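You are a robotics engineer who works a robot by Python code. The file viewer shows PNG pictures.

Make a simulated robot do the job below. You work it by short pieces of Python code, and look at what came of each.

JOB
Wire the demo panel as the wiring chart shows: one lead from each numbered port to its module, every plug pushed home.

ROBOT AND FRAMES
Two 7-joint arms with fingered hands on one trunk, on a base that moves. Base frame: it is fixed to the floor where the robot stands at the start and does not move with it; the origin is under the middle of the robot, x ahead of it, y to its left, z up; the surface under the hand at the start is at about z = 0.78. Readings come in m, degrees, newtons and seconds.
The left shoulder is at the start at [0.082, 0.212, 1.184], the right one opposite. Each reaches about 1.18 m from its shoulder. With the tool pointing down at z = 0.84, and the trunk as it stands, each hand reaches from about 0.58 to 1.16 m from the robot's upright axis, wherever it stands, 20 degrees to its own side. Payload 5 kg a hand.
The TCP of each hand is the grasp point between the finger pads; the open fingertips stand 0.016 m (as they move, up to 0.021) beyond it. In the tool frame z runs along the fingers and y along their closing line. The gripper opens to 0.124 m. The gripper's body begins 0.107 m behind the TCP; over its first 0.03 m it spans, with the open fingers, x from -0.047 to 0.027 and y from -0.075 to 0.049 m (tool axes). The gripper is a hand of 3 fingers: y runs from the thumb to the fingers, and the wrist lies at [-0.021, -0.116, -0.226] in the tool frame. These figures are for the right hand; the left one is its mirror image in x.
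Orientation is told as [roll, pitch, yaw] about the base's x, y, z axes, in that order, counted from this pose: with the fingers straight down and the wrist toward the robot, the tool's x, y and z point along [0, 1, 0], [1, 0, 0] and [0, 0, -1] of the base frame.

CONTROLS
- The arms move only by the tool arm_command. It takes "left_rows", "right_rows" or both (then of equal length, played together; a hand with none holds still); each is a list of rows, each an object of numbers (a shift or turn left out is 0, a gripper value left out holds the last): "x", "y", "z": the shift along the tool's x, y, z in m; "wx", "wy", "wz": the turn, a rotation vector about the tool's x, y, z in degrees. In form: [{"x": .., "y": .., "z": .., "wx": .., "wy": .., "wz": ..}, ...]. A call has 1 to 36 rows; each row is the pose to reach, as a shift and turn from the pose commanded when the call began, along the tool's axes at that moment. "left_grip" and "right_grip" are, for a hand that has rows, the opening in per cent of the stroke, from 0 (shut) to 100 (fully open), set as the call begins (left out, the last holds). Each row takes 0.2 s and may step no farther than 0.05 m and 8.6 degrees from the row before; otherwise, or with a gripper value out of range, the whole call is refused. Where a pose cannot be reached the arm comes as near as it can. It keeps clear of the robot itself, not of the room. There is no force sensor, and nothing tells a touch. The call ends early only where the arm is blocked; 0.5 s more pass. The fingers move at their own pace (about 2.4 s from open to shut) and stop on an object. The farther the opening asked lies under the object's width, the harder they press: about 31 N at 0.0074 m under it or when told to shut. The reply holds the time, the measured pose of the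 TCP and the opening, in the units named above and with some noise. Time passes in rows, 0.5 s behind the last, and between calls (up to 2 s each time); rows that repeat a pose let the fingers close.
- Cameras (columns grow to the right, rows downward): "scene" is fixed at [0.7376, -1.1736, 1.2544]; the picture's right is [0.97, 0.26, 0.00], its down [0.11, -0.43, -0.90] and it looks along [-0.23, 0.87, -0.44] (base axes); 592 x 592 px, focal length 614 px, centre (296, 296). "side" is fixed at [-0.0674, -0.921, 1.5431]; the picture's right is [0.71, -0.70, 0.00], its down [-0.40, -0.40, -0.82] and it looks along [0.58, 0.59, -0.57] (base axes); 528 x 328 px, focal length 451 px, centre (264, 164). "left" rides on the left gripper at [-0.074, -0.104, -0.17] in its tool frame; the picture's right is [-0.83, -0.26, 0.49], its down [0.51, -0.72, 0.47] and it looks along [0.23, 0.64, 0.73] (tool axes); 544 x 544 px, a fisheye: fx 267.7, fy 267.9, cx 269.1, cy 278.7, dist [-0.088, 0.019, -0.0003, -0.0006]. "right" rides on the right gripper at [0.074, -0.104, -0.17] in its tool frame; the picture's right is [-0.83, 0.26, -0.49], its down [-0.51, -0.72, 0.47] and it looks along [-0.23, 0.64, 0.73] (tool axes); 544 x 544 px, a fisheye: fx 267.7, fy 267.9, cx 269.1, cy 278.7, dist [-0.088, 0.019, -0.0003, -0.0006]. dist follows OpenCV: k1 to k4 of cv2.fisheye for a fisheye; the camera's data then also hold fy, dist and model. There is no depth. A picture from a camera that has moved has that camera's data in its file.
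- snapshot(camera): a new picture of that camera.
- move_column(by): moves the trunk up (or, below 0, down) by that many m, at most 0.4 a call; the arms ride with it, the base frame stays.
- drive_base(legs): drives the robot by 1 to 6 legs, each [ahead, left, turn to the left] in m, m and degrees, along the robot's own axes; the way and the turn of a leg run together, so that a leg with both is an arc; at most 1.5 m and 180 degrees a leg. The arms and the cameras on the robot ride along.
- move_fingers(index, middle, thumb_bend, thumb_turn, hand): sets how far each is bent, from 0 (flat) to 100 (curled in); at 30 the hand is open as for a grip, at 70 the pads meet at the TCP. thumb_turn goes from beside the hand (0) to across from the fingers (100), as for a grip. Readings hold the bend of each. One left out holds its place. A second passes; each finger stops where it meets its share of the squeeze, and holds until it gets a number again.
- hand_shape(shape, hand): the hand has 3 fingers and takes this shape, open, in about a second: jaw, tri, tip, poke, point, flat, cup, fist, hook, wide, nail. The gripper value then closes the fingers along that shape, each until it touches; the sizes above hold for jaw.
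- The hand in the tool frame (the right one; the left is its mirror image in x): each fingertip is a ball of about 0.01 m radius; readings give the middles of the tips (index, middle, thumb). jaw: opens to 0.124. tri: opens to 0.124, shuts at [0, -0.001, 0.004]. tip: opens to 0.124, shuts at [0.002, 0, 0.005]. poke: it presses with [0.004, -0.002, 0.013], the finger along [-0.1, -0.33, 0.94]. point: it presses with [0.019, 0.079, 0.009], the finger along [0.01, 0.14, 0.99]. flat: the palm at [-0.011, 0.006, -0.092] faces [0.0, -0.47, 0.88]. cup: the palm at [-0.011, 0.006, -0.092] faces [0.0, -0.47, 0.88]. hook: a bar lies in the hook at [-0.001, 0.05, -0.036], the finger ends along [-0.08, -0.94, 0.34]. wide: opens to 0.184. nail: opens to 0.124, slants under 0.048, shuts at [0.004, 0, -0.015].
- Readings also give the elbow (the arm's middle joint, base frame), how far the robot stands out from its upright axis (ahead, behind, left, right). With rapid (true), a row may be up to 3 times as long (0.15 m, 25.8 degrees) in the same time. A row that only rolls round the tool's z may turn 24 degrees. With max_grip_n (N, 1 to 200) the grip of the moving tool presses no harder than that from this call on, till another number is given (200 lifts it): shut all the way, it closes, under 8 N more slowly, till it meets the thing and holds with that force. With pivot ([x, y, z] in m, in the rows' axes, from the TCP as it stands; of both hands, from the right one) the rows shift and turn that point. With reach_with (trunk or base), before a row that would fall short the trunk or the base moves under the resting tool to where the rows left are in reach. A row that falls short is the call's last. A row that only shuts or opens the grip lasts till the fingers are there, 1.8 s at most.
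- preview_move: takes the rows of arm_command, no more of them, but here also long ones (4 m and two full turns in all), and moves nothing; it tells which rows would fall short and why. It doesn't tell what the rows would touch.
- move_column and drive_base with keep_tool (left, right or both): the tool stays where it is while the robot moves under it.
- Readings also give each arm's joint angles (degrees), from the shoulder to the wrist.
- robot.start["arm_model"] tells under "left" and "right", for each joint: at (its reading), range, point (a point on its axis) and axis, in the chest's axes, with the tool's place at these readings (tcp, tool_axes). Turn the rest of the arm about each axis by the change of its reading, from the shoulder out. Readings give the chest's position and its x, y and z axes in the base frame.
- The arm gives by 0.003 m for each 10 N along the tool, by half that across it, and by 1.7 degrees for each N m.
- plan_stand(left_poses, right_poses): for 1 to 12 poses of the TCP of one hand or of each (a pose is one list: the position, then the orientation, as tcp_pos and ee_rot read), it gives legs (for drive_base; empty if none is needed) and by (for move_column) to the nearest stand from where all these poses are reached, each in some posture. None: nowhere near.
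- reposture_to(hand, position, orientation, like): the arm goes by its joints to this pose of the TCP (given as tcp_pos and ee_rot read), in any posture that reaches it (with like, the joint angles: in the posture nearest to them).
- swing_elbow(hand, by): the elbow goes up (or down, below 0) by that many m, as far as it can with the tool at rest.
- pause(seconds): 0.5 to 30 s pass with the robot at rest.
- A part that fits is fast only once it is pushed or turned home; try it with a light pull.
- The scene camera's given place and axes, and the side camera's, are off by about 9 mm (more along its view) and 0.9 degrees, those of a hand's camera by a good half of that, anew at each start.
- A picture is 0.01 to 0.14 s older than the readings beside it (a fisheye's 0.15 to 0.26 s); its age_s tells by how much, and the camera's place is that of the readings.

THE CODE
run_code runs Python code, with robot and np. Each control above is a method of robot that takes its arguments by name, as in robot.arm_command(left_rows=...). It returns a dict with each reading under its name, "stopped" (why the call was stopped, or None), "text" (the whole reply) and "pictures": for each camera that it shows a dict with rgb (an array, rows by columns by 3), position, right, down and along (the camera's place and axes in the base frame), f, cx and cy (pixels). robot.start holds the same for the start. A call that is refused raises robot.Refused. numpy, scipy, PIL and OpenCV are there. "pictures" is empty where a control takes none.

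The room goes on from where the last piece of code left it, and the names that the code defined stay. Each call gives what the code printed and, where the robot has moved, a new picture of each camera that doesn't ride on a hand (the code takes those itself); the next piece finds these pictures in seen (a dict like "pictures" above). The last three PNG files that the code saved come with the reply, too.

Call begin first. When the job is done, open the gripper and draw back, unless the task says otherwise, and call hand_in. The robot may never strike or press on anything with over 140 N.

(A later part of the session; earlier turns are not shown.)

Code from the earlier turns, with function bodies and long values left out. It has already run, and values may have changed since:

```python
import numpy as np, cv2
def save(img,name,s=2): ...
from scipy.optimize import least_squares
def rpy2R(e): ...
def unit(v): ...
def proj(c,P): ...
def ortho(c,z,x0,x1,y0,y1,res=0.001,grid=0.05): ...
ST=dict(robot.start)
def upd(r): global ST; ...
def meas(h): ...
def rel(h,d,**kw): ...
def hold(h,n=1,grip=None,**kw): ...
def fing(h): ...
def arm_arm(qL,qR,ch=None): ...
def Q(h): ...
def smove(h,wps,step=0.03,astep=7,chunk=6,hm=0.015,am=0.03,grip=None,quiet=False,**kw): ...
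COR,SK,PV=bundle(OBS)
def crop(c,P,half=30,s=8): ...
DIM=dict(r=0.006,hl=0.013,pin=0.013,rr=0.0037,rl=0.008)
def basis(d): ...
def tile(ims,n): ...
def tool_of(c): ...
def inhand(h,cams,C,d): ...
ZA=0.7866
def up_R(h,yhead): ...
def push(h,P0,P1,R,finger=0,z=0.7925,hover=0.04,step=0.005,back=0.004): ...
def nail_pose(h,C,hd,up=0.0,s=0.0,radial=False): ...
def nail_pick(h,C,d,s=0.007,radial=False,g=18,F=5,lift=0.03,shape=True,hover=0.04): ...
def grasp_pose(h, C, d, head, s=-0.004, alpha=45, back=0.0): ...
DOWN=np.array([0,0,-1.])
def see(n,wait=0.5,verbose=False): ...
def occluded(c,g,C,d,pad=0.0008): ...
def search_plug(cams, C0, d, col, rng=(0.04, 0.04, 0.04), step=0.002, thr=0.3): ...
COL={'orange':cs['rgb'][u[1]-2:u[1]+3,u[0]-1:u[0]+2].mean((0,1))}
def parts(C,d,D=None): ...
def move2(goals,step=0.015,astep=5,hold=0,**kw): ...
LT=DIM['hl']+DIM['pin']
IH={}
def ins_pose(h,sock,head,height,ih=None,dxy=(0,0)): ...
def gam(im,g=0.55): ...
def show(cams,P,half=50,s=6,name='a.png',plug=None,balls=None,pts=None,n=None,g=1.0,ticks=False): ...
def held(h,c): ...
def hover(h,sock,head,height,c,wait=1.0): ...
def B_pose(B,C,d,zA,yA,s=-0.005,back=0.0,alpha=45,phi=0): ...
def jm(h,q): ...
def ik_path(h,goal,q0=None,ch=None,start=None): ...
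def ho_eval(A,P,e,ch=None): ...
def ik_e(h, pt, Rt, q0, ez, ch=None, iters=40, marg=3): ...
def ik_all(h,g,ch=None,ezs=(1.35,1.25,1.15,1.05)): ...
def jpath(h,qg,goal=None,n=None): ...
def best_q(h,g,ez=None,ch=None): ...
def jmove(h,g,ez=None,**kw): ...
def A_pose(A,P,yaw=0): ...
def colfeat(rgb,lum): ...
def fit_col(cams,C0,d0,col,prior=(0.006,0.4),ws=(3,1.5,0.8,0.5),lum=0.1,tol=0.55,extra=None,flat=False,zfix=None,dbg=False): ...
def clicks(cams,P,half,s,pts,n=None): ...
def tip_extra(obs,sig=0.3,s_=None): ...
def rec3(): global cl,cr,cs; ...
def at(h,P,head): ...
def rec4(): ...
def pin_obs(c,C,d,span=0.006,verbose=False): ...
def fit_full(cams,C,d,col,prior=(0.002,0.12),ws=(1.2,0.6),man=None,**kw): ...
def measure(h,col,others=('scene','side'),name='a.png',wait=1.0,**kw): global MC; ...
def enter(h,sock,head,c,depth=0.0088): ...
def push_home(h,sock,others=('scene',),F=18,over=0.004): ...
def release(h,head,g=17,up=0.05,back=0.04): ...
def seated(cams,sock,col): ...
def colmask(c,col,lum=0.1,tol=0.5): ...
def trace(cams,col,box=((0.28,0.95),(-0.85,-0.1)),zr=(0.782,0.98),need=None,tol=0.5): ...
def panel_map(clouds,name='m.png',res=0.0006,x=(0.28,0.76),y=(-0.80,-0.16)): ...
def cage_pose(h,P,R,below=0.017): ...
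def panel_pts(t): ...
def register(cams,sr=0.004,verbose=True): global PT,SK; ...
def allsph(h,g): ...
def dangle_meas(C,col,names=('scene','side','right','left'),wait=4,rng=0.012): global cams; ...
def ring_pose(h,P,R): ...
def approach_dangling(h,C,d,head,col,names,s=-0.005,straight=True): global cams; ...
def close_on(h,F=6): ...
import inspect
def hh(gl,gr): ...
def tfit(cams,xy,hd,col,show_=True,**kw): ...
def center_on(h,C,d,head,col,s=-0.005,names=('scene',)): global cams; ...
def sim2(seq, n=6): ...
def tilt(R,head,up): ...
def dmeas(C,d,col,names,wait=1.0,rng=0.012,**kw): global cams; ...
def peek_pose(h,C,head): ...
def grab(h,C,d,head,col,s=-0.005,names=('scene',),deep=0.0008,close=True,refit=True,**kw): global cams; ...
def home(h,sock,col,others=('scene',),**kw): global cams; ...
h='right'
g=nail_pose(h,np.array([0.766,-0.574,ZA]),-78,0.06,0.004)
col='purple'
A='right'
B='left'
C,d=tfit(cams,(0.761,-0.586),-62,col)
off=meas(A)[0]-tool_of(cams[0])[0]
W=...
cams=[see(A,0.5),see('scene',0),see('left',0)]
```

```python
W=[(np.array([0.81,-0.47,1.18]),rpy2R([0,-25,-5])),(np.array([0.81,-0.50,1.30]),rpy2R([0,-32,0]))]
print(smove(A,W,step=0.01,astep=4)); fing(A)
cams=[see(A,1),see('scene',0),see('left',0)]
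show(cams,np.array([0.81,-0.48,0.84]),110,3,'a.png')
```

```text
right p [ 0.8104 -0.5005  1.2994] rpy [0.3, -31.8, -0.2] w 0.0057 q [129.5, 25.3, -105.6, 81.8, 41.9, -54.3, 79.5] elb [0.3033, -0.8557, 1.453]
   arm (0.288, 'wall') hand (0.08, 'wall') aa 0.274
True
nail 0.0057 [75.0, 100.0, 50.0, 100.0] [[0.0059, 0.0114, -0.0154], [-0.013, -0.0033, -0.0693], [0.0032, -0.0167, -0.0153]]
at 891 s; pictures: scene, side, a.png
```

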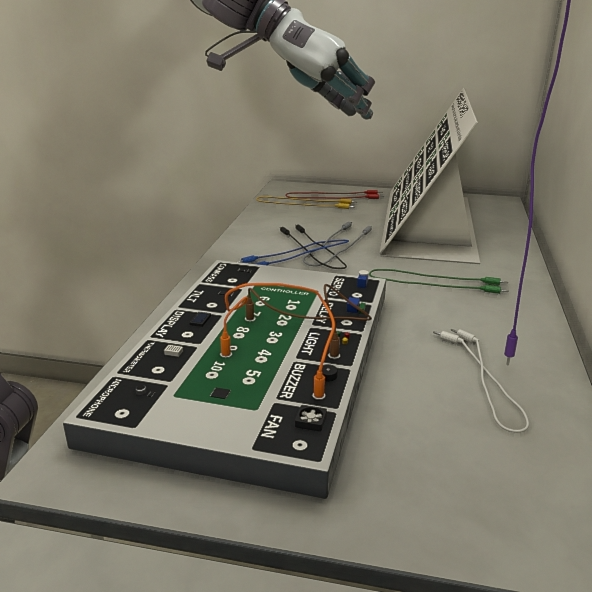

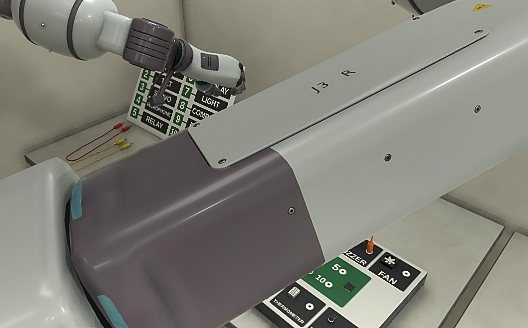

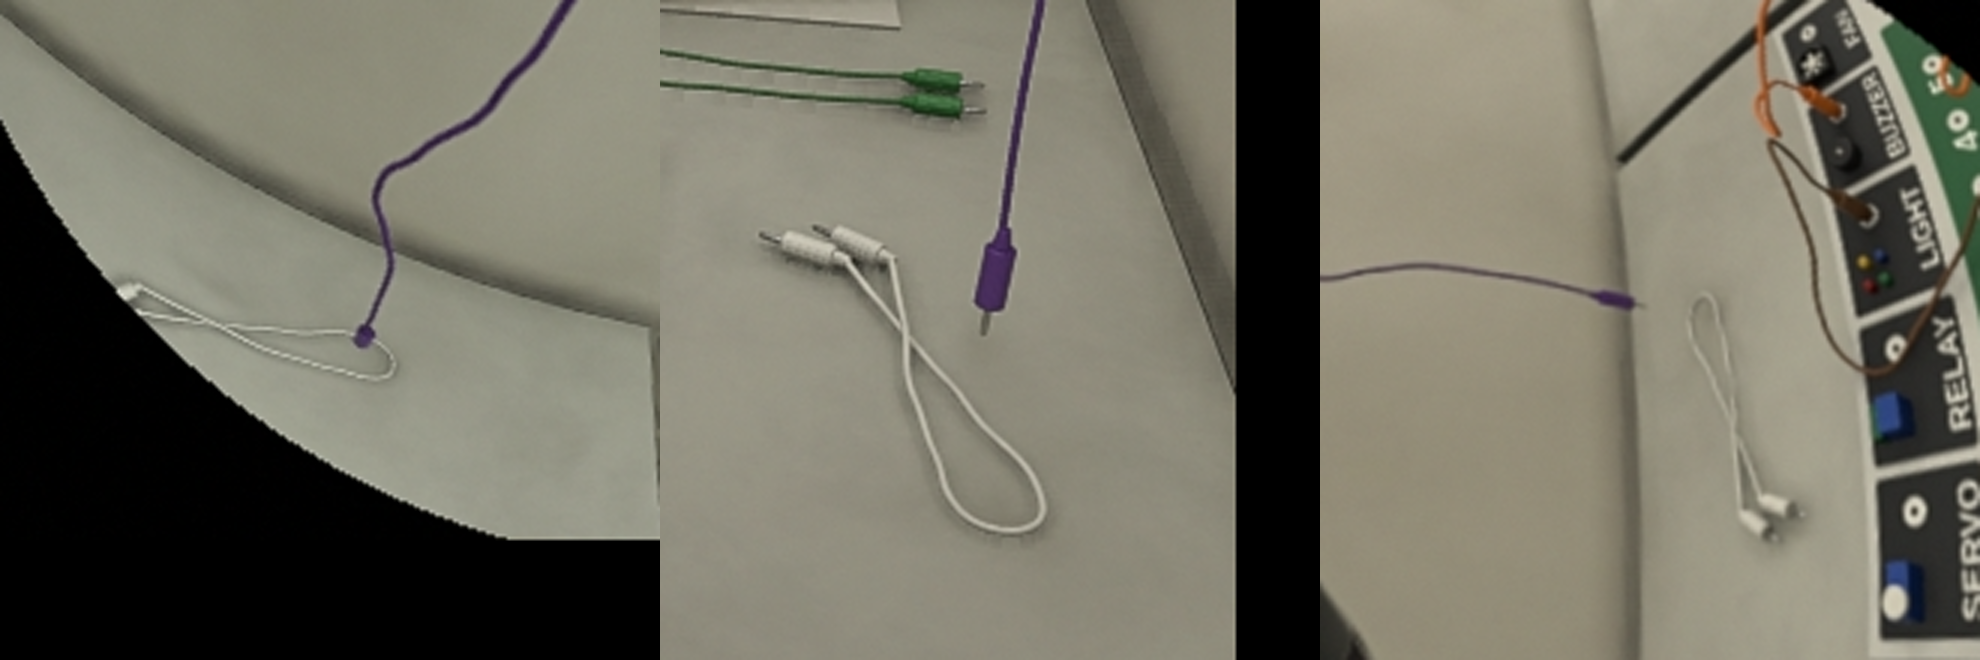

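```python
def find_dangling(C0,col,names,rng=(0.045,0.045,0.05),wait=2):
    global cams
    cams=[see(n,wait if i==0 else 0) for i,n in enumerate(names)]
    C,sc=search_plug(cams,C0,DOWN,COL[col],rng=rng,step=0.003); print('found',C,round(sc,2)); return C,sc
def still(h,C,col,nmax=10,**kw):
    d=DOWN; H=[]
    for k in range(nmax):
        C,d=dmeas(C,d,col,(h,'scene'),0.7,0.012 if k==0 else 0.004,**kw); H.append(C)
        if len(H)>=3 and max(np.linalg.norm(H[-1]-H[-2]),np.linalg.norm(H[-1]-H[-3]))<0.0009: return C,d,True
    return np.mean(H[-4:],0),d,False
W=[(np.array([0.76,-0.52,1.42]),rpy2R([0,-40,0])),(np.array([0.68,-0.56,1.42]),rpy2R([0,-40,0]))]
print(smove(A,W,step=0.012,astep=4)); fing(A)
C,sc=find_dangling([0.67,-0.52,0.99],col,('scene','left'))
print(smove(B,[peek_pose(B,C,10)],quiet=True))
C,d,ok=still(B,C,col); print(ok)
show(cams,C,40,5,'a.png',plug=(C,d),g=0.8,ticks=True)
```

```text
right p [ 0.68   -0.5594  1.4206] rpy [-0.1, -39.7, 0.1] w 0.0056 q [139.6, 39.7, -102.8, 105.5, 38.8, -64.1, 82.6] elb [0.2202, -0.959, 1.4994]
   arm (0.366, 'mini') hand (0.222, 'wall') aa 0.327
True
nail 0.0056 [75.0, 100.0, 50.0, 100.0] [[0.0059, 0.0114, -0.0154], [-0.013, -0.0033, -0.0693], [0.0032, -0.0167, -0.0153]]
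found [ 0.667 -0.529  0.991] 0.78
True
C [ 0.6669 -0.5337  0.992 ] d [ 0.01 -0.03 -1.  ] nr [6, None]
C [ 0.6669 -0.5338  0.992 ] d [ 0.01 -0.02 -1.  ] nr [6, None]
C [ 0.6669 -0.5338  0.992 ] d [ 0.01 -0.02 -1.  ] nr [6, None]
True
at 906 s; pictures: scene, side, a.png
```

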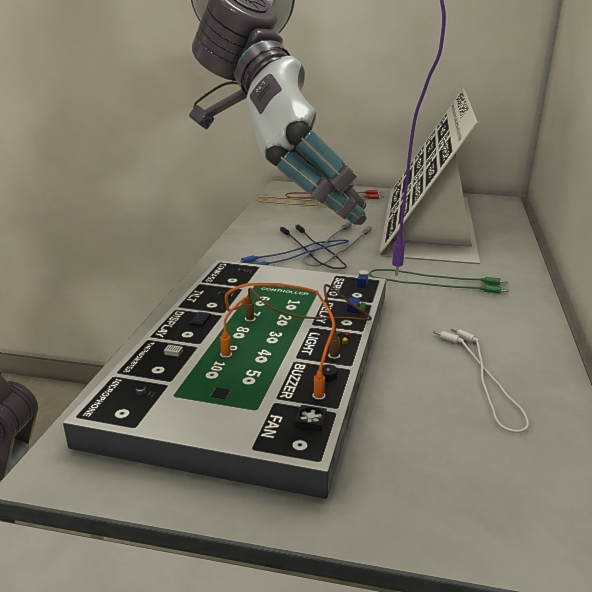

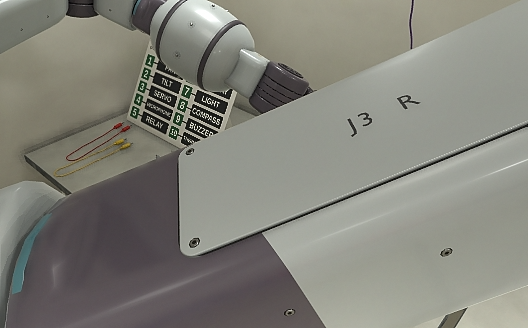

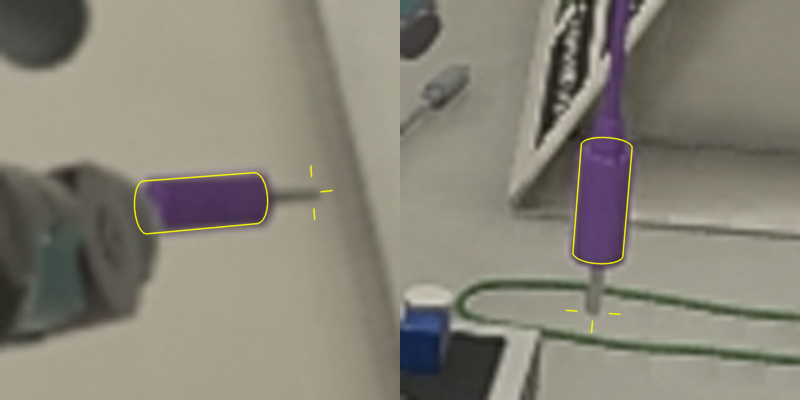

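```python
def swap(A,B,dy=0.0):
    # B (tip) goes up, A (nails) comes down and lets go; mirrored about the robot's middle for A=left
    s=1 if A=='right' else -1; yc=ST['robot x, y, heading'][1]; xb=ST['robot x, y, heading'][0]+0.172
    Pp=lambda x,y,z: np.array([x+xb,yc+s*(y+0.47),z])
    RB=at(B,[0.6,0,1.0],10*s)[1]; R2=tilt(RB,10*s,12)
    S=[{B:(Pp(0.63,-0.46,1.06),RB),A:(Pp(0.68,-0.64,1.30),rpy2R([0,-35,5*s]))},
       {B:(Pp(0.63,-0.44,1.25),R2),A:(Pp(0.70,-0.67,1.11),rpy2R([0,-25,10*s]))},
       {B:(Pp(0.66,-0.50,1.37),R2),A:(Pp(0.685,-0.585,1.07),rpy2R([0,-20,5*s]))},
       {B:(Pp(0.66,-0.50,1.37),R2),A:(Pp(0.685,-0.57,1.025),rpy2R([0,-20,5*s]))}]
    o=sim2(S) if False else None
    for G in S:
        ok=move2(G,step=0.02); aa=arm_arm(Q('left'),Q('right'))
        if not ok or aa<0.05: print('swap stopped',aa); return False
    fing(A); fing(B)
    if ST[B+'_width']<0.004: print('B lost?'); return False
    hold(A,1,32,max_grip_n=6); hold(A,3)
    rel(A,[0,-0.05*s,0.01],step=0.012,quiet=True); rel(A,[-0.05,-0.01*s,0.03],quiet=True)
    upd(robot.hand_shape(shape='tip',hand=A)); hold(A,1,22,max_grip_n=6); return True
ok=grab(B,C,d,10,col); print(ok)
measure(B,col,others=('scene',))
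```

```text
plug moved [ 0.   1.3 -1.2] err [-1.2  1.  -1.3] nr 3
plug moved [-0.2  1.  -1.7] err [ 0.6 -0.1 -0.3] nr 3
tip 0.0045 [65.0, 100.0, 69.0, 100.0] [[-0.0032, 0.013, 0.0059], [0.0126, -0.0043, -0.0706], [0.0004, -0.0128, 0.0036]]
True
pin obs [('le', np.float64(-0.0)), ('le', np.float64(0.0)), ('le', np.float64(-0.0)), ('sc', np.float64(0.3)), ('sc', np.float64(-0.1))]
IH (array([-0.0044, -0.0002,  0.0072]), array([-0.699 , -0.1621,  0.6965])) tip [-0.023  -0.0045  0.0258] tip change mm [ 1.  -1.1 -0.9] nr 3 d [-0.005  0.054 -0.999]
tip 0.0045 [65.0, 100.0, 69.0, 100.0] [[-0.0032, 0.013, 0.0059], [0.0126, -0.0043, -0.0706], [0.0004, -0.0128, 0.0036]]
at 916 s; pictures: scene, side, b.png, a.png
```

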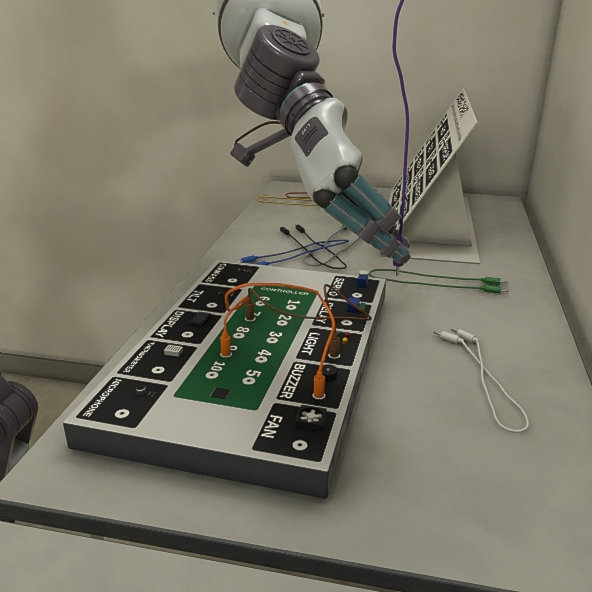

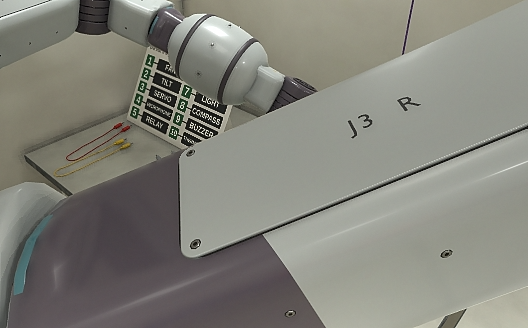

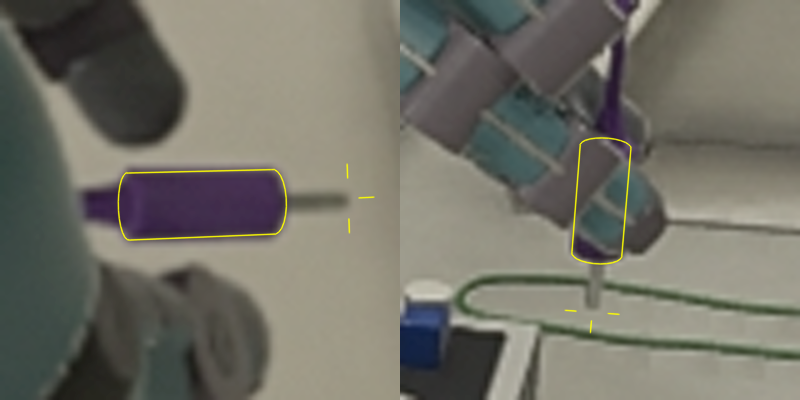

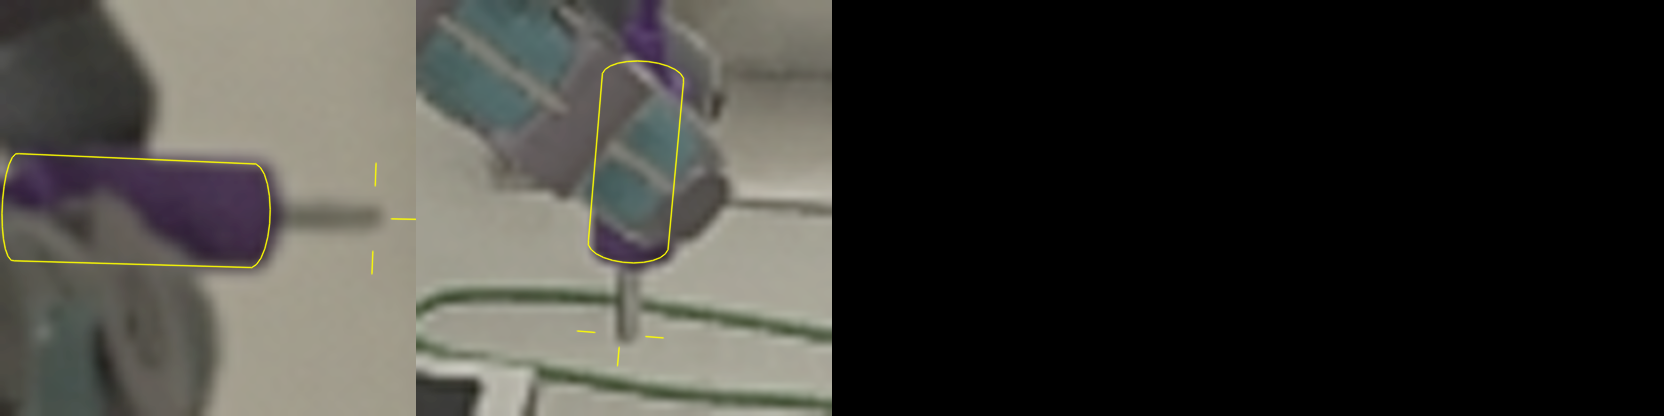

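```python
def gap(h): T=np.array(ST[h+'_fingertips']); return T[0,1]-T[2,1]
src=inspect.getsource(swap).replace("ST[B+'_width']<0.004","gap(B)<0.023"); exec(src)
ok=swap(A,B); print(ok)
if ok:
    C,sc=find_dangling([0.675,-0.52,0.99],col,('scene','right'),wait=1)
    print(smove(A,[peek_pose(A,C,-10)],quiet=True))
    C,d,ok=still(A,C,col); print(ok)
    show(cams,C,40,5,'a.png',plug=(C,d),g=0.8,ticks=True)
```

```text
nail 0.0052 [75.0, 100.0, 50.0, 100.0] [[0.0059, 0.0114, -0.0154], [-0.013, -0.0033, -0.0693], [0.0032, -0.0167, -0.0153]]
tip 0.0048 [66.0, 100.0, 69.0, 100.0] [[-0.003, 0.0136, 0.0051], [0.0125, -0.0029, -0.0708], [0.0009, -0.0139, 0.0044]]
True
found [ 0.645 -0.544  1.012] 0.85
True
C [ 0.6464 -0.5437  1.0099] d [ 0.04  0.02 -1.  ] nr [10, None]
C [ 0.6463 -0.5436  1.0099] d [ 0.04  0.02 -1.  ] nr [10, None]
C [ 0.6464 -0.5436  1.0099] d [ 0.04  0.02 -1.  ] nr [10, None]
True
at 941 s; pictures: scene, side, a.png
```

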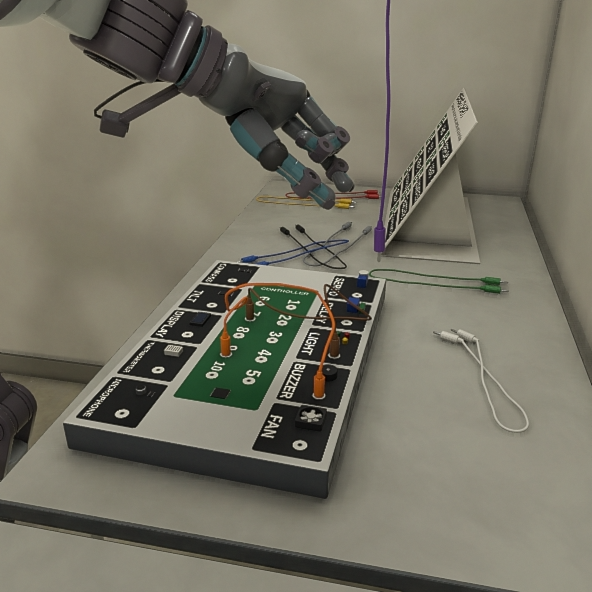

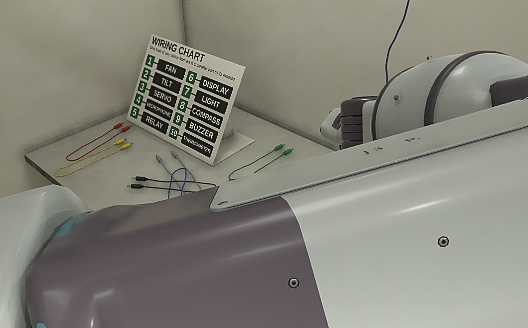

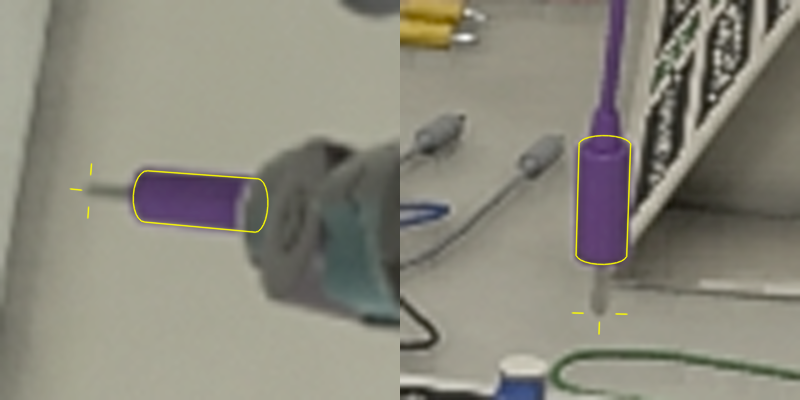

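```python
ok=grab(A,C,d,-10,col); print(ok)
if ok:
    measure(A,col,others=('scene',),name='c.png')
    HL=10; HR=-10
    S=[{'left':at('left',[0.66,-0.42,1.20],HL),'right':at('right',[0.60,-0.62,0.99],HR)},
       {'left':at('left',[0.64,-0.42,1.02],HL),'right':at('right',[0.52,-0.65,0.93],HR)}]
    o=sim2(S+[{'right':ins_pose('right','5',HR,-0.014)}])
    for G in S:
        ok=move2(G,step=0.02); print(ok,round(arm_arm(Q('left'),Q('right')),3))
        if not ok: break
    measure('right',col,others=('scene','left'))
    save(np.hstack([MC[2]['rgb'],MC[0]['rgb']]),'b.png',1.6)
```

```text
plug moved [-0.2  0.  -0.5] err [-0.6  1.2 -0.3] nr 6
tip 0.0068 [67.0, 100.0, 67.0, 100.0] [[0.0023, 0.0118, 0.005], [-0.0125, -0.0047, -0.0703], [-0.0001, -0.016, 0.0046]]
True
pin obs [('ri', np.float64(-0.0)), ('ri', np.float64(0.0)), ('ri', np.float64(-0.0)), ('sc', np.float64(0.0))]
IH (array([ 0.0058, -0.0018,  0.0064]), array([ 0.696 , -0.1311,  0.706 ])) tip [ 0.0243 -0.0053  0.0252] tip change mm [-0.4 -1.9 -0.8] nr 6 d [ 0.025 -0.031 -0.999]
tip 0.0068 [67.0, 100.0, 67.0, 100.0] [[0.0023, 0.0118, 0.005], [-0.0125, -0.0047, -0.0703], [-0.0001, -0.016, 0.0046]]
{'aa': 0.18, 'env': (0.187, 'panel'), 'ok': True, 'jm': 16, 'dmax': 0.336, 'qL': array([ 141.,   39., -124.,  105.,   58.,  -19.,    8.]), 'qR': array([ 127.,   50., -131.,  112.,    7.,  -16.,   41.])}
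{'aa': 0.151, 'env': (0.132, 'panel'), 'ok': True, 'jm': 17, 'dmax': 0.287, 'qL': array([ 115.,   44., -111.,  107.,   27.,  -25.,   19.]), 'qR': array([ 118.,   60., -128.,  120.,   -3.,  -21.,   40.])}
{'aa': 0.156, 'env': (0.011, 'panel'), 'ok': True, 'jm': 22, 'dmax': 0.296, 'qL': array([ 115.,   44., -111.,  107.,   27.,  -25.,   19.]), 'qR': array([  97.,   51., -118.,  115.,  -18.,  -29.,   47.])}
True 0.185
True 0.154
pin obs [('ri', np.float64(0.0)), ('ri', np.float64(-0.0)), ('le', np.float64(-0.0)), ('le', np.float64(-0.0)), ('le', np.float64(0.0))]
IH (array([ 0.0059, -0.0008,  0.0066]), array([ 0.6905, -0.0891,  0.7179])) tip [ 0.0243 -0.0031  0.0258] tip change mm [0.  2.1 0.6] nr 12 d [ 0.019  0.036 -0.999]
tip 0.0065 [67.0, 100.0, 67.0, 100.0] [[0.0023, 0.0118, 0.005], [-0.013, -0.0032, -0.0715], [0.0008, -0.0153, 0.0043]]
at 958 s; pictures: scene, side, c.png, a.png, b.png
```

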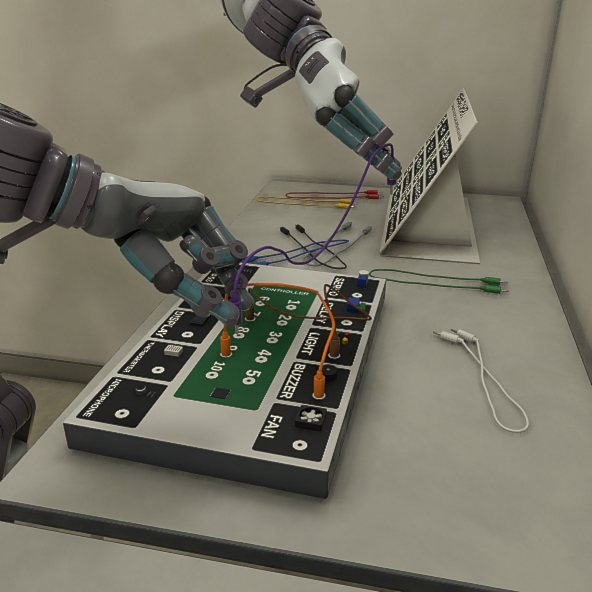

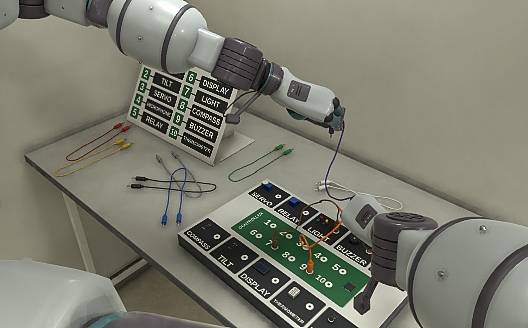

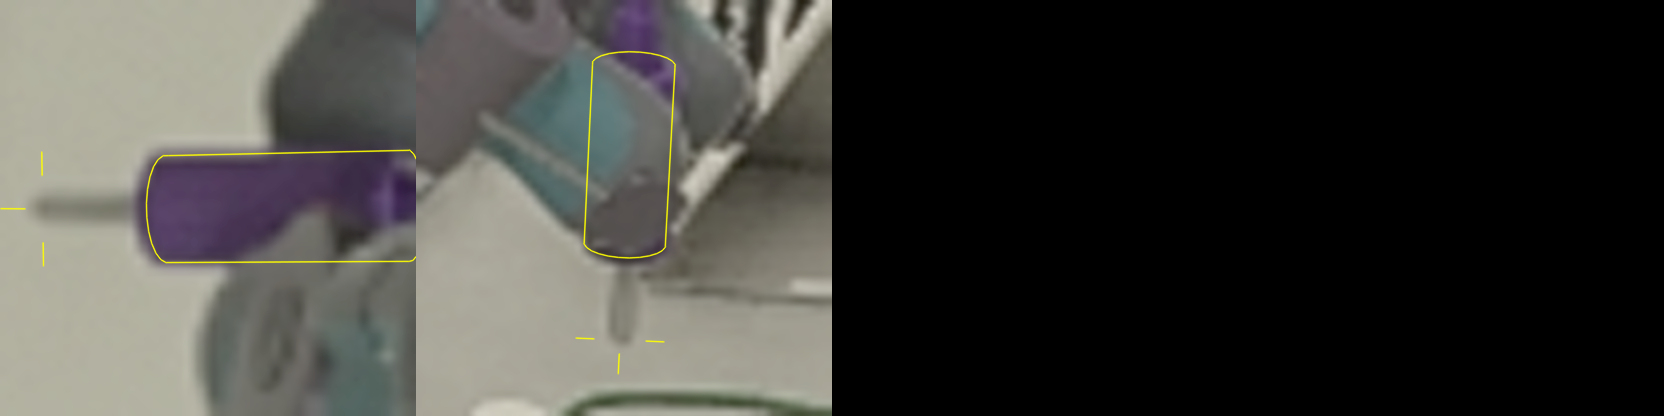

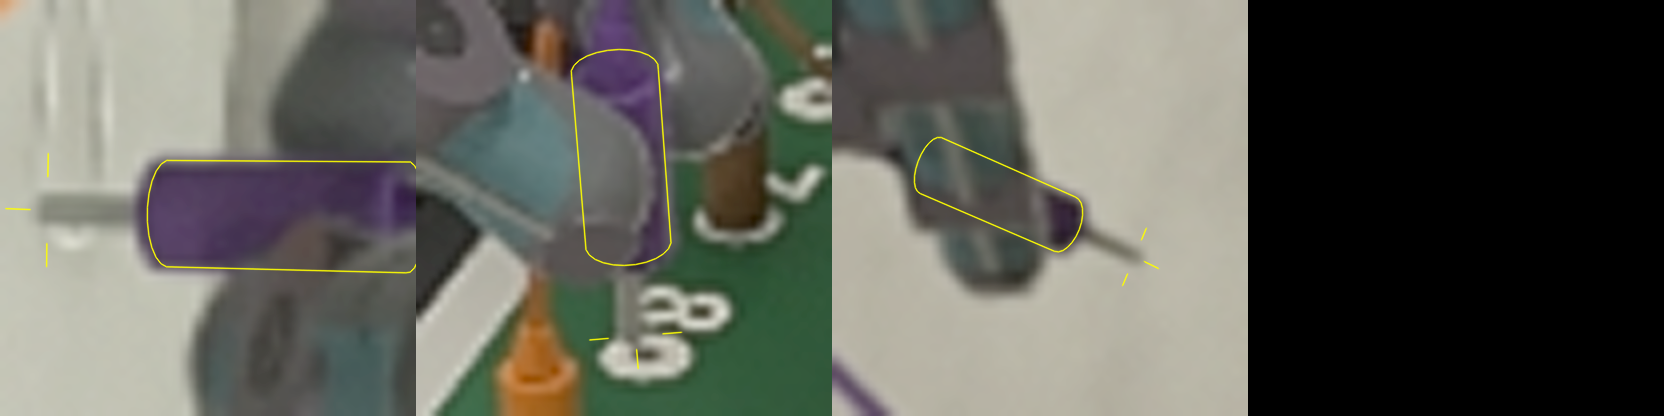

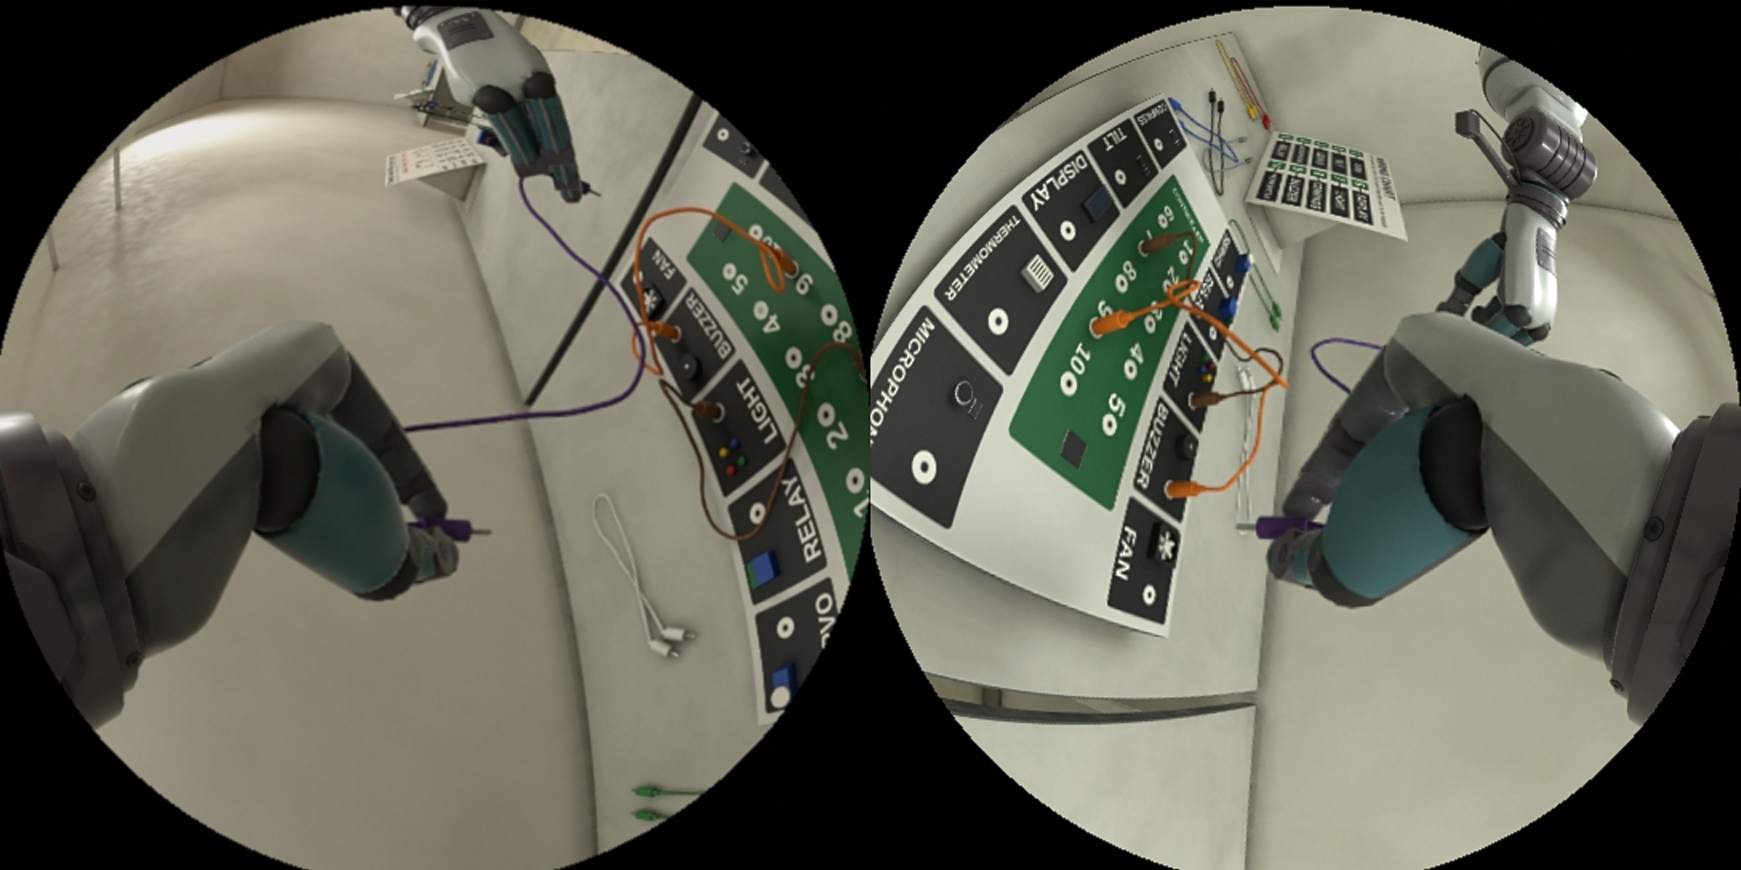

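```python
print(DIM)
from scipy.ndimage import map_coordinates, gaussian_filter1d
def sil_pts(c,C,d,top=True):
    v=unit(C-c['position']); e=unit(np.cross(d,v)); f=np.cross(e,d); f*=np.sign(f@v)   # f points away from the camera
    r=0.0055; hl=DIM['hl']; L=[]
    for s in np.linspace(-hl+0.002,hl-0.0015,9):
        for sg in(-1,1): L.append((s,sg*r,0,np.array([0,sg,0.])))
    down=v@d>0
    for a in(-50,-32,32,50):
        t=np.radians(a); L.append((hl,r*np.sin(t),(-1 if down else 1)*r*np.cos(t),None))
    if top:
        for a in(-58,58):
            t=np.radians(a); L.append((-hl,r*np.sin(t),(1 if down else -1)*r*np.cos(t),None))
    out=[]
    for s,a,b,n in L:
        P=C+d*s+e*a+f*b; u=proj(c,P)[0]
        tg=d if n is not None else unit(-e*b+f*a)
        t2=unit(proj(c,P+tg*0.0005)[0]-u); n2=np.array([-t2[1],t2[0]]); n2*=np.sign(n2@(u-proj(c,C+d*np.clip(s,-0.006,0.006))[0]))
        out.append(((s,a,b),u,n2,n is None))
    return out,e,f
def edge_obs(c,C,d,R_=2.0,thr=7.0):
    S,e,f=sil_pts(c,C,d); I=c['rgb'].astype(float); out=[]; t=np.arange(-R_-1.5,R_+1.51,0.25); H,W=I.shape[:2]
    oc=occluded(c,np.array([s[1] for s in S]),C,d,pad=0.0008)
    for (k,u,n,end),o in zip(S,oc):
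        if o or not(3<u[0]<W-3 and 3<u[1]<H-3): continue
        tn=np.array([-n[1],n[0]]); pr=0
        for a in(-0.6,0,0.6):
            uv=u+np.outer(t,n)+a*tn; pr=pr+np.array([map_coordinates(I[...,j],[uv[:,1],uv[:,0]],order=1,mode='nearest') for j in range(3)])/3
        G=gaussian_filter1d(pr,2.0,axis=1,order=1)*4; gl=G.mean(0); g=np.sqrt(gl**2+0.5*((G-gl)**2).sum(0))
        w=g*np.exp(-0.5*(t/(R_*0.9))**2); m=np.abs(t)<=R_; i=np.argmax(np.where(m,w,0))
        while 0<i<len(t)-1 and max(g[i-1],g[i+1])>g[i]: i+=1 if g[i+1]>g[i-1] else -1
        if abs(t[i])>R_ or g[i]<thr: continue
        dt=0.125*(g[i-1]-g[i+1])/(g[i-1]-2*g[i]+g[i+1]); out.append((c,k,u+n*(t[i]+dt),n,min(1,g[i]/25),end))
    return out
def edge_fit(cams,C0,d0,prior=(0.002,0.08),Rs=(2.5,1.6,1.2),wc=None,pins=True,extra=None,verbose=True,span=0.004):
    C=np.array(C0,float); d=unit(d0); wc=wc or {}
    for R_ in Rs:
        E=[(edge_obs(c,C,d,R_),c) for c in cams]; po=[o for c in cams for o in pin_obs(c,C,d,span=span)] if pins else []
        _,e1,e2=basis(d); Cb,db=C.copy(),d.copy()
        un=lambda x:(Cb+x[:3],unit(db+x[3]*30*e1+x[4]*30*e2))
        def f(x):
            Cn,dn=un(x); o=[]
            for ob,c in E:
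                if not ob: continue
                v=unit(Cn-c['position']); e=unit(np.cross(dn,v)); ff=np.cross(e,dn); ff*=np.sign(ff@v)
                K=np.array([b[1] for b in ob]); U=proj(c,Cn+K@np.array([dn,e,ff]))
                o.append(((U-np.array([b[2] for b in ob]))*np.array([b[3] for b in ob])).sum(1)*np.array([b[4] for b in ob])/0.3*wc.get(c['name'],1))
            o.append([((proj(c,Cn+dn*s)[0]-u0)@n)/0.13*wc.get(c['name'],1) for c,s,u0,n,t in po])
            if extra: o.append(extra(Cn,dn))
            return np.concatenate(o+[(Cn-C0)/prior[0],(dn-unit(d0))/prior[1]])
        s=least_squares(f,np.zeros(5),x_scale=0.001,loss='cauchy',max_nfev=30); C,d=un(s.x)
    if verbose: print('edges',[(c['name'][:2],len(ob),sum(b[5] for b in ob)) for ob,c in E],'pins',[(o[0]['name'][:2],round(o[4]*1000,1)) for o in po],'moved',((C-C0)*1000).round(1),'tip',((C+d*LT-C0-unit(d0)*LT)*1000).round(1))
    return C,d
C,d=held('right',MC[0]); C2,d2=edge_fit(MC[:3],C,d)
show(MC[:3],C2+d2*0.008,26,8,'a.png',plug=(C2,d2),g=0.7,ticks=True)
```

```text
{'r': 0.0055, 'hl': 0.0127, 'pin': 0.014, 'rr': 0.0035, 'rl': 0.008}
edges [('ri', 11, 4), ('sc', 5, 3), ('le', 6, 4)] pins [('ri', np.float64(-0.0)), ('ri', np.float64(-0.0)), ('ri', np.float64(0.0)), ('le', np.float64(-0.1)), ('le', np.float64(0.0)), ('le', np.float64(0.1))] moved [-0.2 -0.2 -1.1] tip [ 0.1  0.1 -1.1]
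at 958 s; pictures: a.png
```

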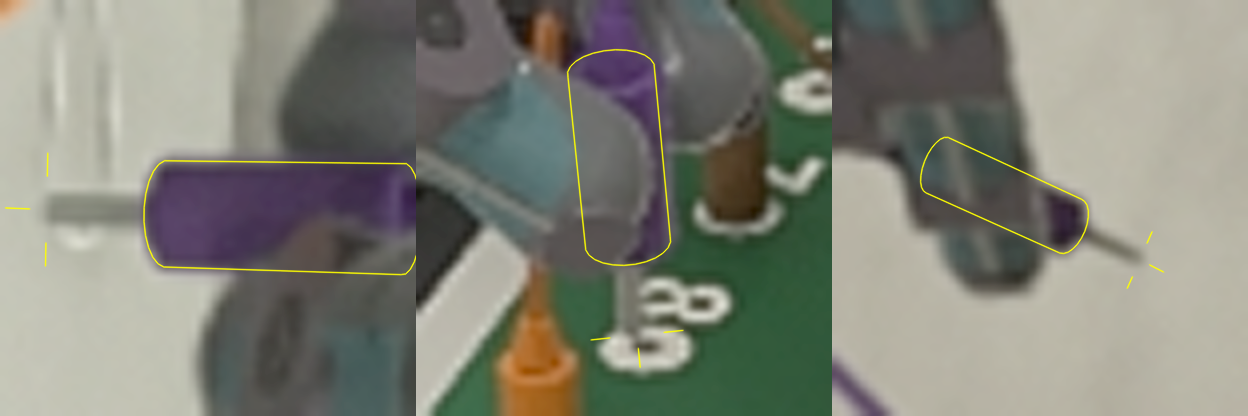

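```python
IH['right']=inhand('right',MC[:3],C2,d2)
NOCOL=('white','grey','black')
def measure(h,col,others=('scene',),name='a.png',wait=0.8,prior=(0.002,0.1),usecol=None,**kw):
    global MC
    MC=[see(h,wait)]+[see(o,0) for o in others]; C,d=held(h,MC[0]); old=IH[h]
    if usecol if usecol is not None else col not in NOCOL: C,d=fit_col(MC,C,d,col,prior=(0.002,0.12),ws=(1.2,0.6))
    C,d=edge_fit(MC,C,d,prior=prior,wc={('left' if h=='right' else 'right'):0.5},**kw); IH[h]=inhand(h,MC,C,d)
    print('IH',IH[h],'tip change mm',((IH[h][0]+IH[h][1]*LT-old[0]-old[1]*LT)*1000).round(1),'nr',[c.get('nr') for c in MC],'d',d.round(3),'gap',round(gap(h),4))
    show(MC,C+d*0.008,26,8,name,plug=(C,d),g=0.7,ticks=True,n=len(MC))
def look_in(h,sock,others=('scene',),name='a.png'):
    # own and other views of the pin over the socket, with the model
    cs=[see(h,0.5)]+[see(o,0) for o in others]; C,d=held(h,cs[0]); print('model tip-sock',((C+d*LT-SK[sock])*1000).round(1),'nr',cs[0].get('nr'),'gap',round(gap(h),4))
    ims=[]
    for ov in (0,1):
        for k in cs:
            im,ff,_=crop(k,SK[sock]+[0,0,0.012],24,8); im=gam(im,0.6)
            if ov:
                for pp in (parts(C,d)[0],parts(C,d)[2]):
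                    h_=cv2.convexHull((ff(proj(k,pp))*16).astype(np.int32)); cv2.polylines(im,[h_],True,(255,255,0),1,cv2.LINE_AA,4)
                cv2.circle(im,tuple(np.round(ff(proj(k,SK[sock])[0])).astype(int)),2,(255,0,0),-1)
            ims.append(im)
    save(tile(ims,len(cs)),name,1); return cs
h='right'; sock='5'; HEAD=-10
print(move2({h:at(h,[0.507,-0.63,0.86],HEAD),'left':at('left',[0.63,-0.44,1.0],10)},step=0.012))
print(smove(h,[at(h,[0.505,-0.60,0.843],HEAD),ins_pose(h,sock,HEAD,0.015)],step=0.008,hm=0.005,quiet=True))
measure(h,col,('scene','left'),name='b.png',usecol=False,prior=(0.001,0.04))
cl=hover(h,sock,HEAD,0.006,MC[0]); cl=hover(h,sock,HEAD,0.002,cl)
cs=look_in(h,sock,('scene','left'))
```

```text
True
True
edges [('ri', 6, 2), ('sc', 4, 3), ('le', 0, 0)] pins [('ri', np.float64(0.0)), ('ri', np.float64(-0.0)), ('sc', np.float64(0.3)), ('sc', np.float64(0.0)), ('sc', np.float64(-0.1))] moved [-1.5 -0.2  0.7] tip [-1.  -2.8  0.8]
IH (array([ 0.0073, -0.0016,  0.0058]), array([ 0.6476, -0.1645,  0.744 ])) tip change mm [-0.4 -2.8 -1. ] nr [11, None, 8] d [ 0.02  -0.091 -0.996] gap 0.0266
tip-sock [0.6 0.2 5.9] d [ 0.002 -0.002 -1.   ] w 0.0056 nr 9
tip-sock [0.  0.  2.1] d [ 0.001 -0.002 -1.   ] w 0.0056 nr 9
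model tip-sock [ 0. -0.  2.] nr 9 gap 0.0266
at 968 s; pictures: scene, side, b.png, a.png
```

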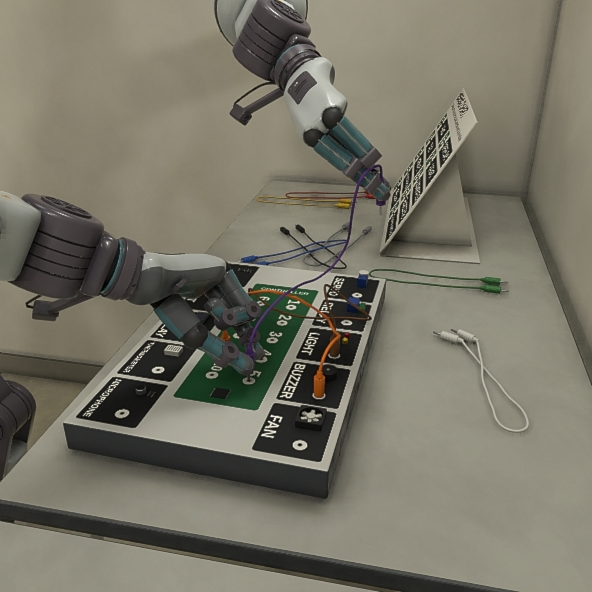

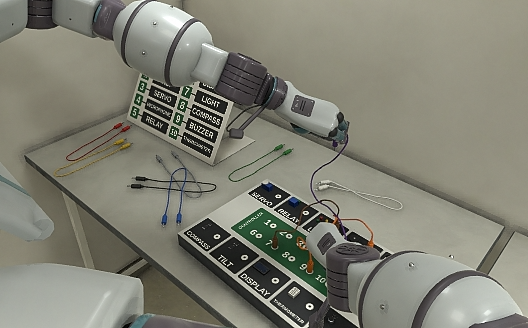

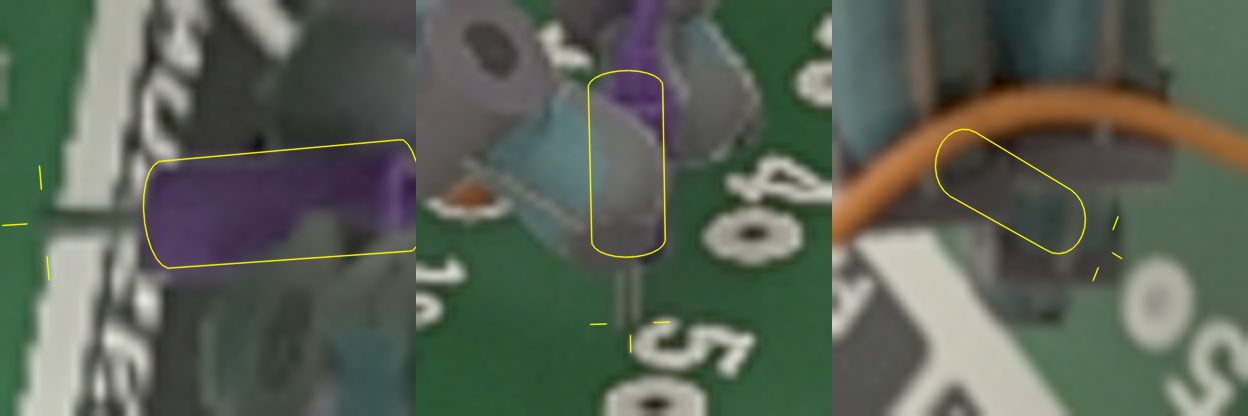

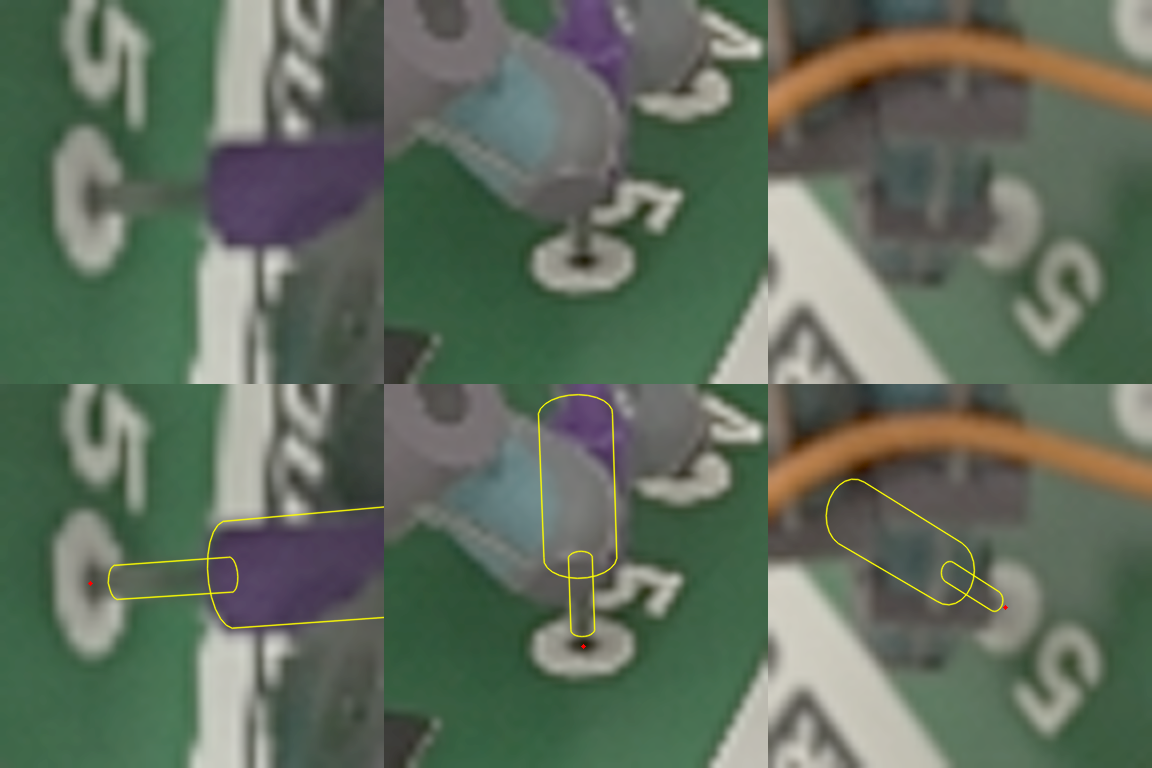

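```python
def set_d(h,d):
    T=IH[h][0]+IH[h][1]*LT; d=unit(d); IH[h]=(T-d*LT,d)
set_d(h,[0.69,-0.135,0.712])
cl=hover(h,sock,HEAD,0.003,cs[0]); cl=hover(h,sock,HEAD,0.002,cl)
cs=look_in(h,sock,('scene',),'b.png')
cl=enter(h,sock,HEAD,cs[0])
cs=look_in(h,sock,('scene',),'a.png')
```

```text
tip-sock [-1.  -0.   3.1] d [-0.007  0.003 -1.   ] w 0.0056 nr 9
tip-sock [0.8 0.9 1.8] d [ 0.002 -0.003 -1.   ] w 0.0056 nr 9
model tip-sock [0.8 0.8 1.8] nr 9 gap 0.0266
tip-sock [ 0.1 -0.4  1.8] d [ 0.002 -0.003 -1.   ] w 0.0056 nr 8
model tip-sock [-0.6  0.1 -7.9] nr 8 gap 0.027
at 976 s; pictures: scene, side, b.png, a.png
```

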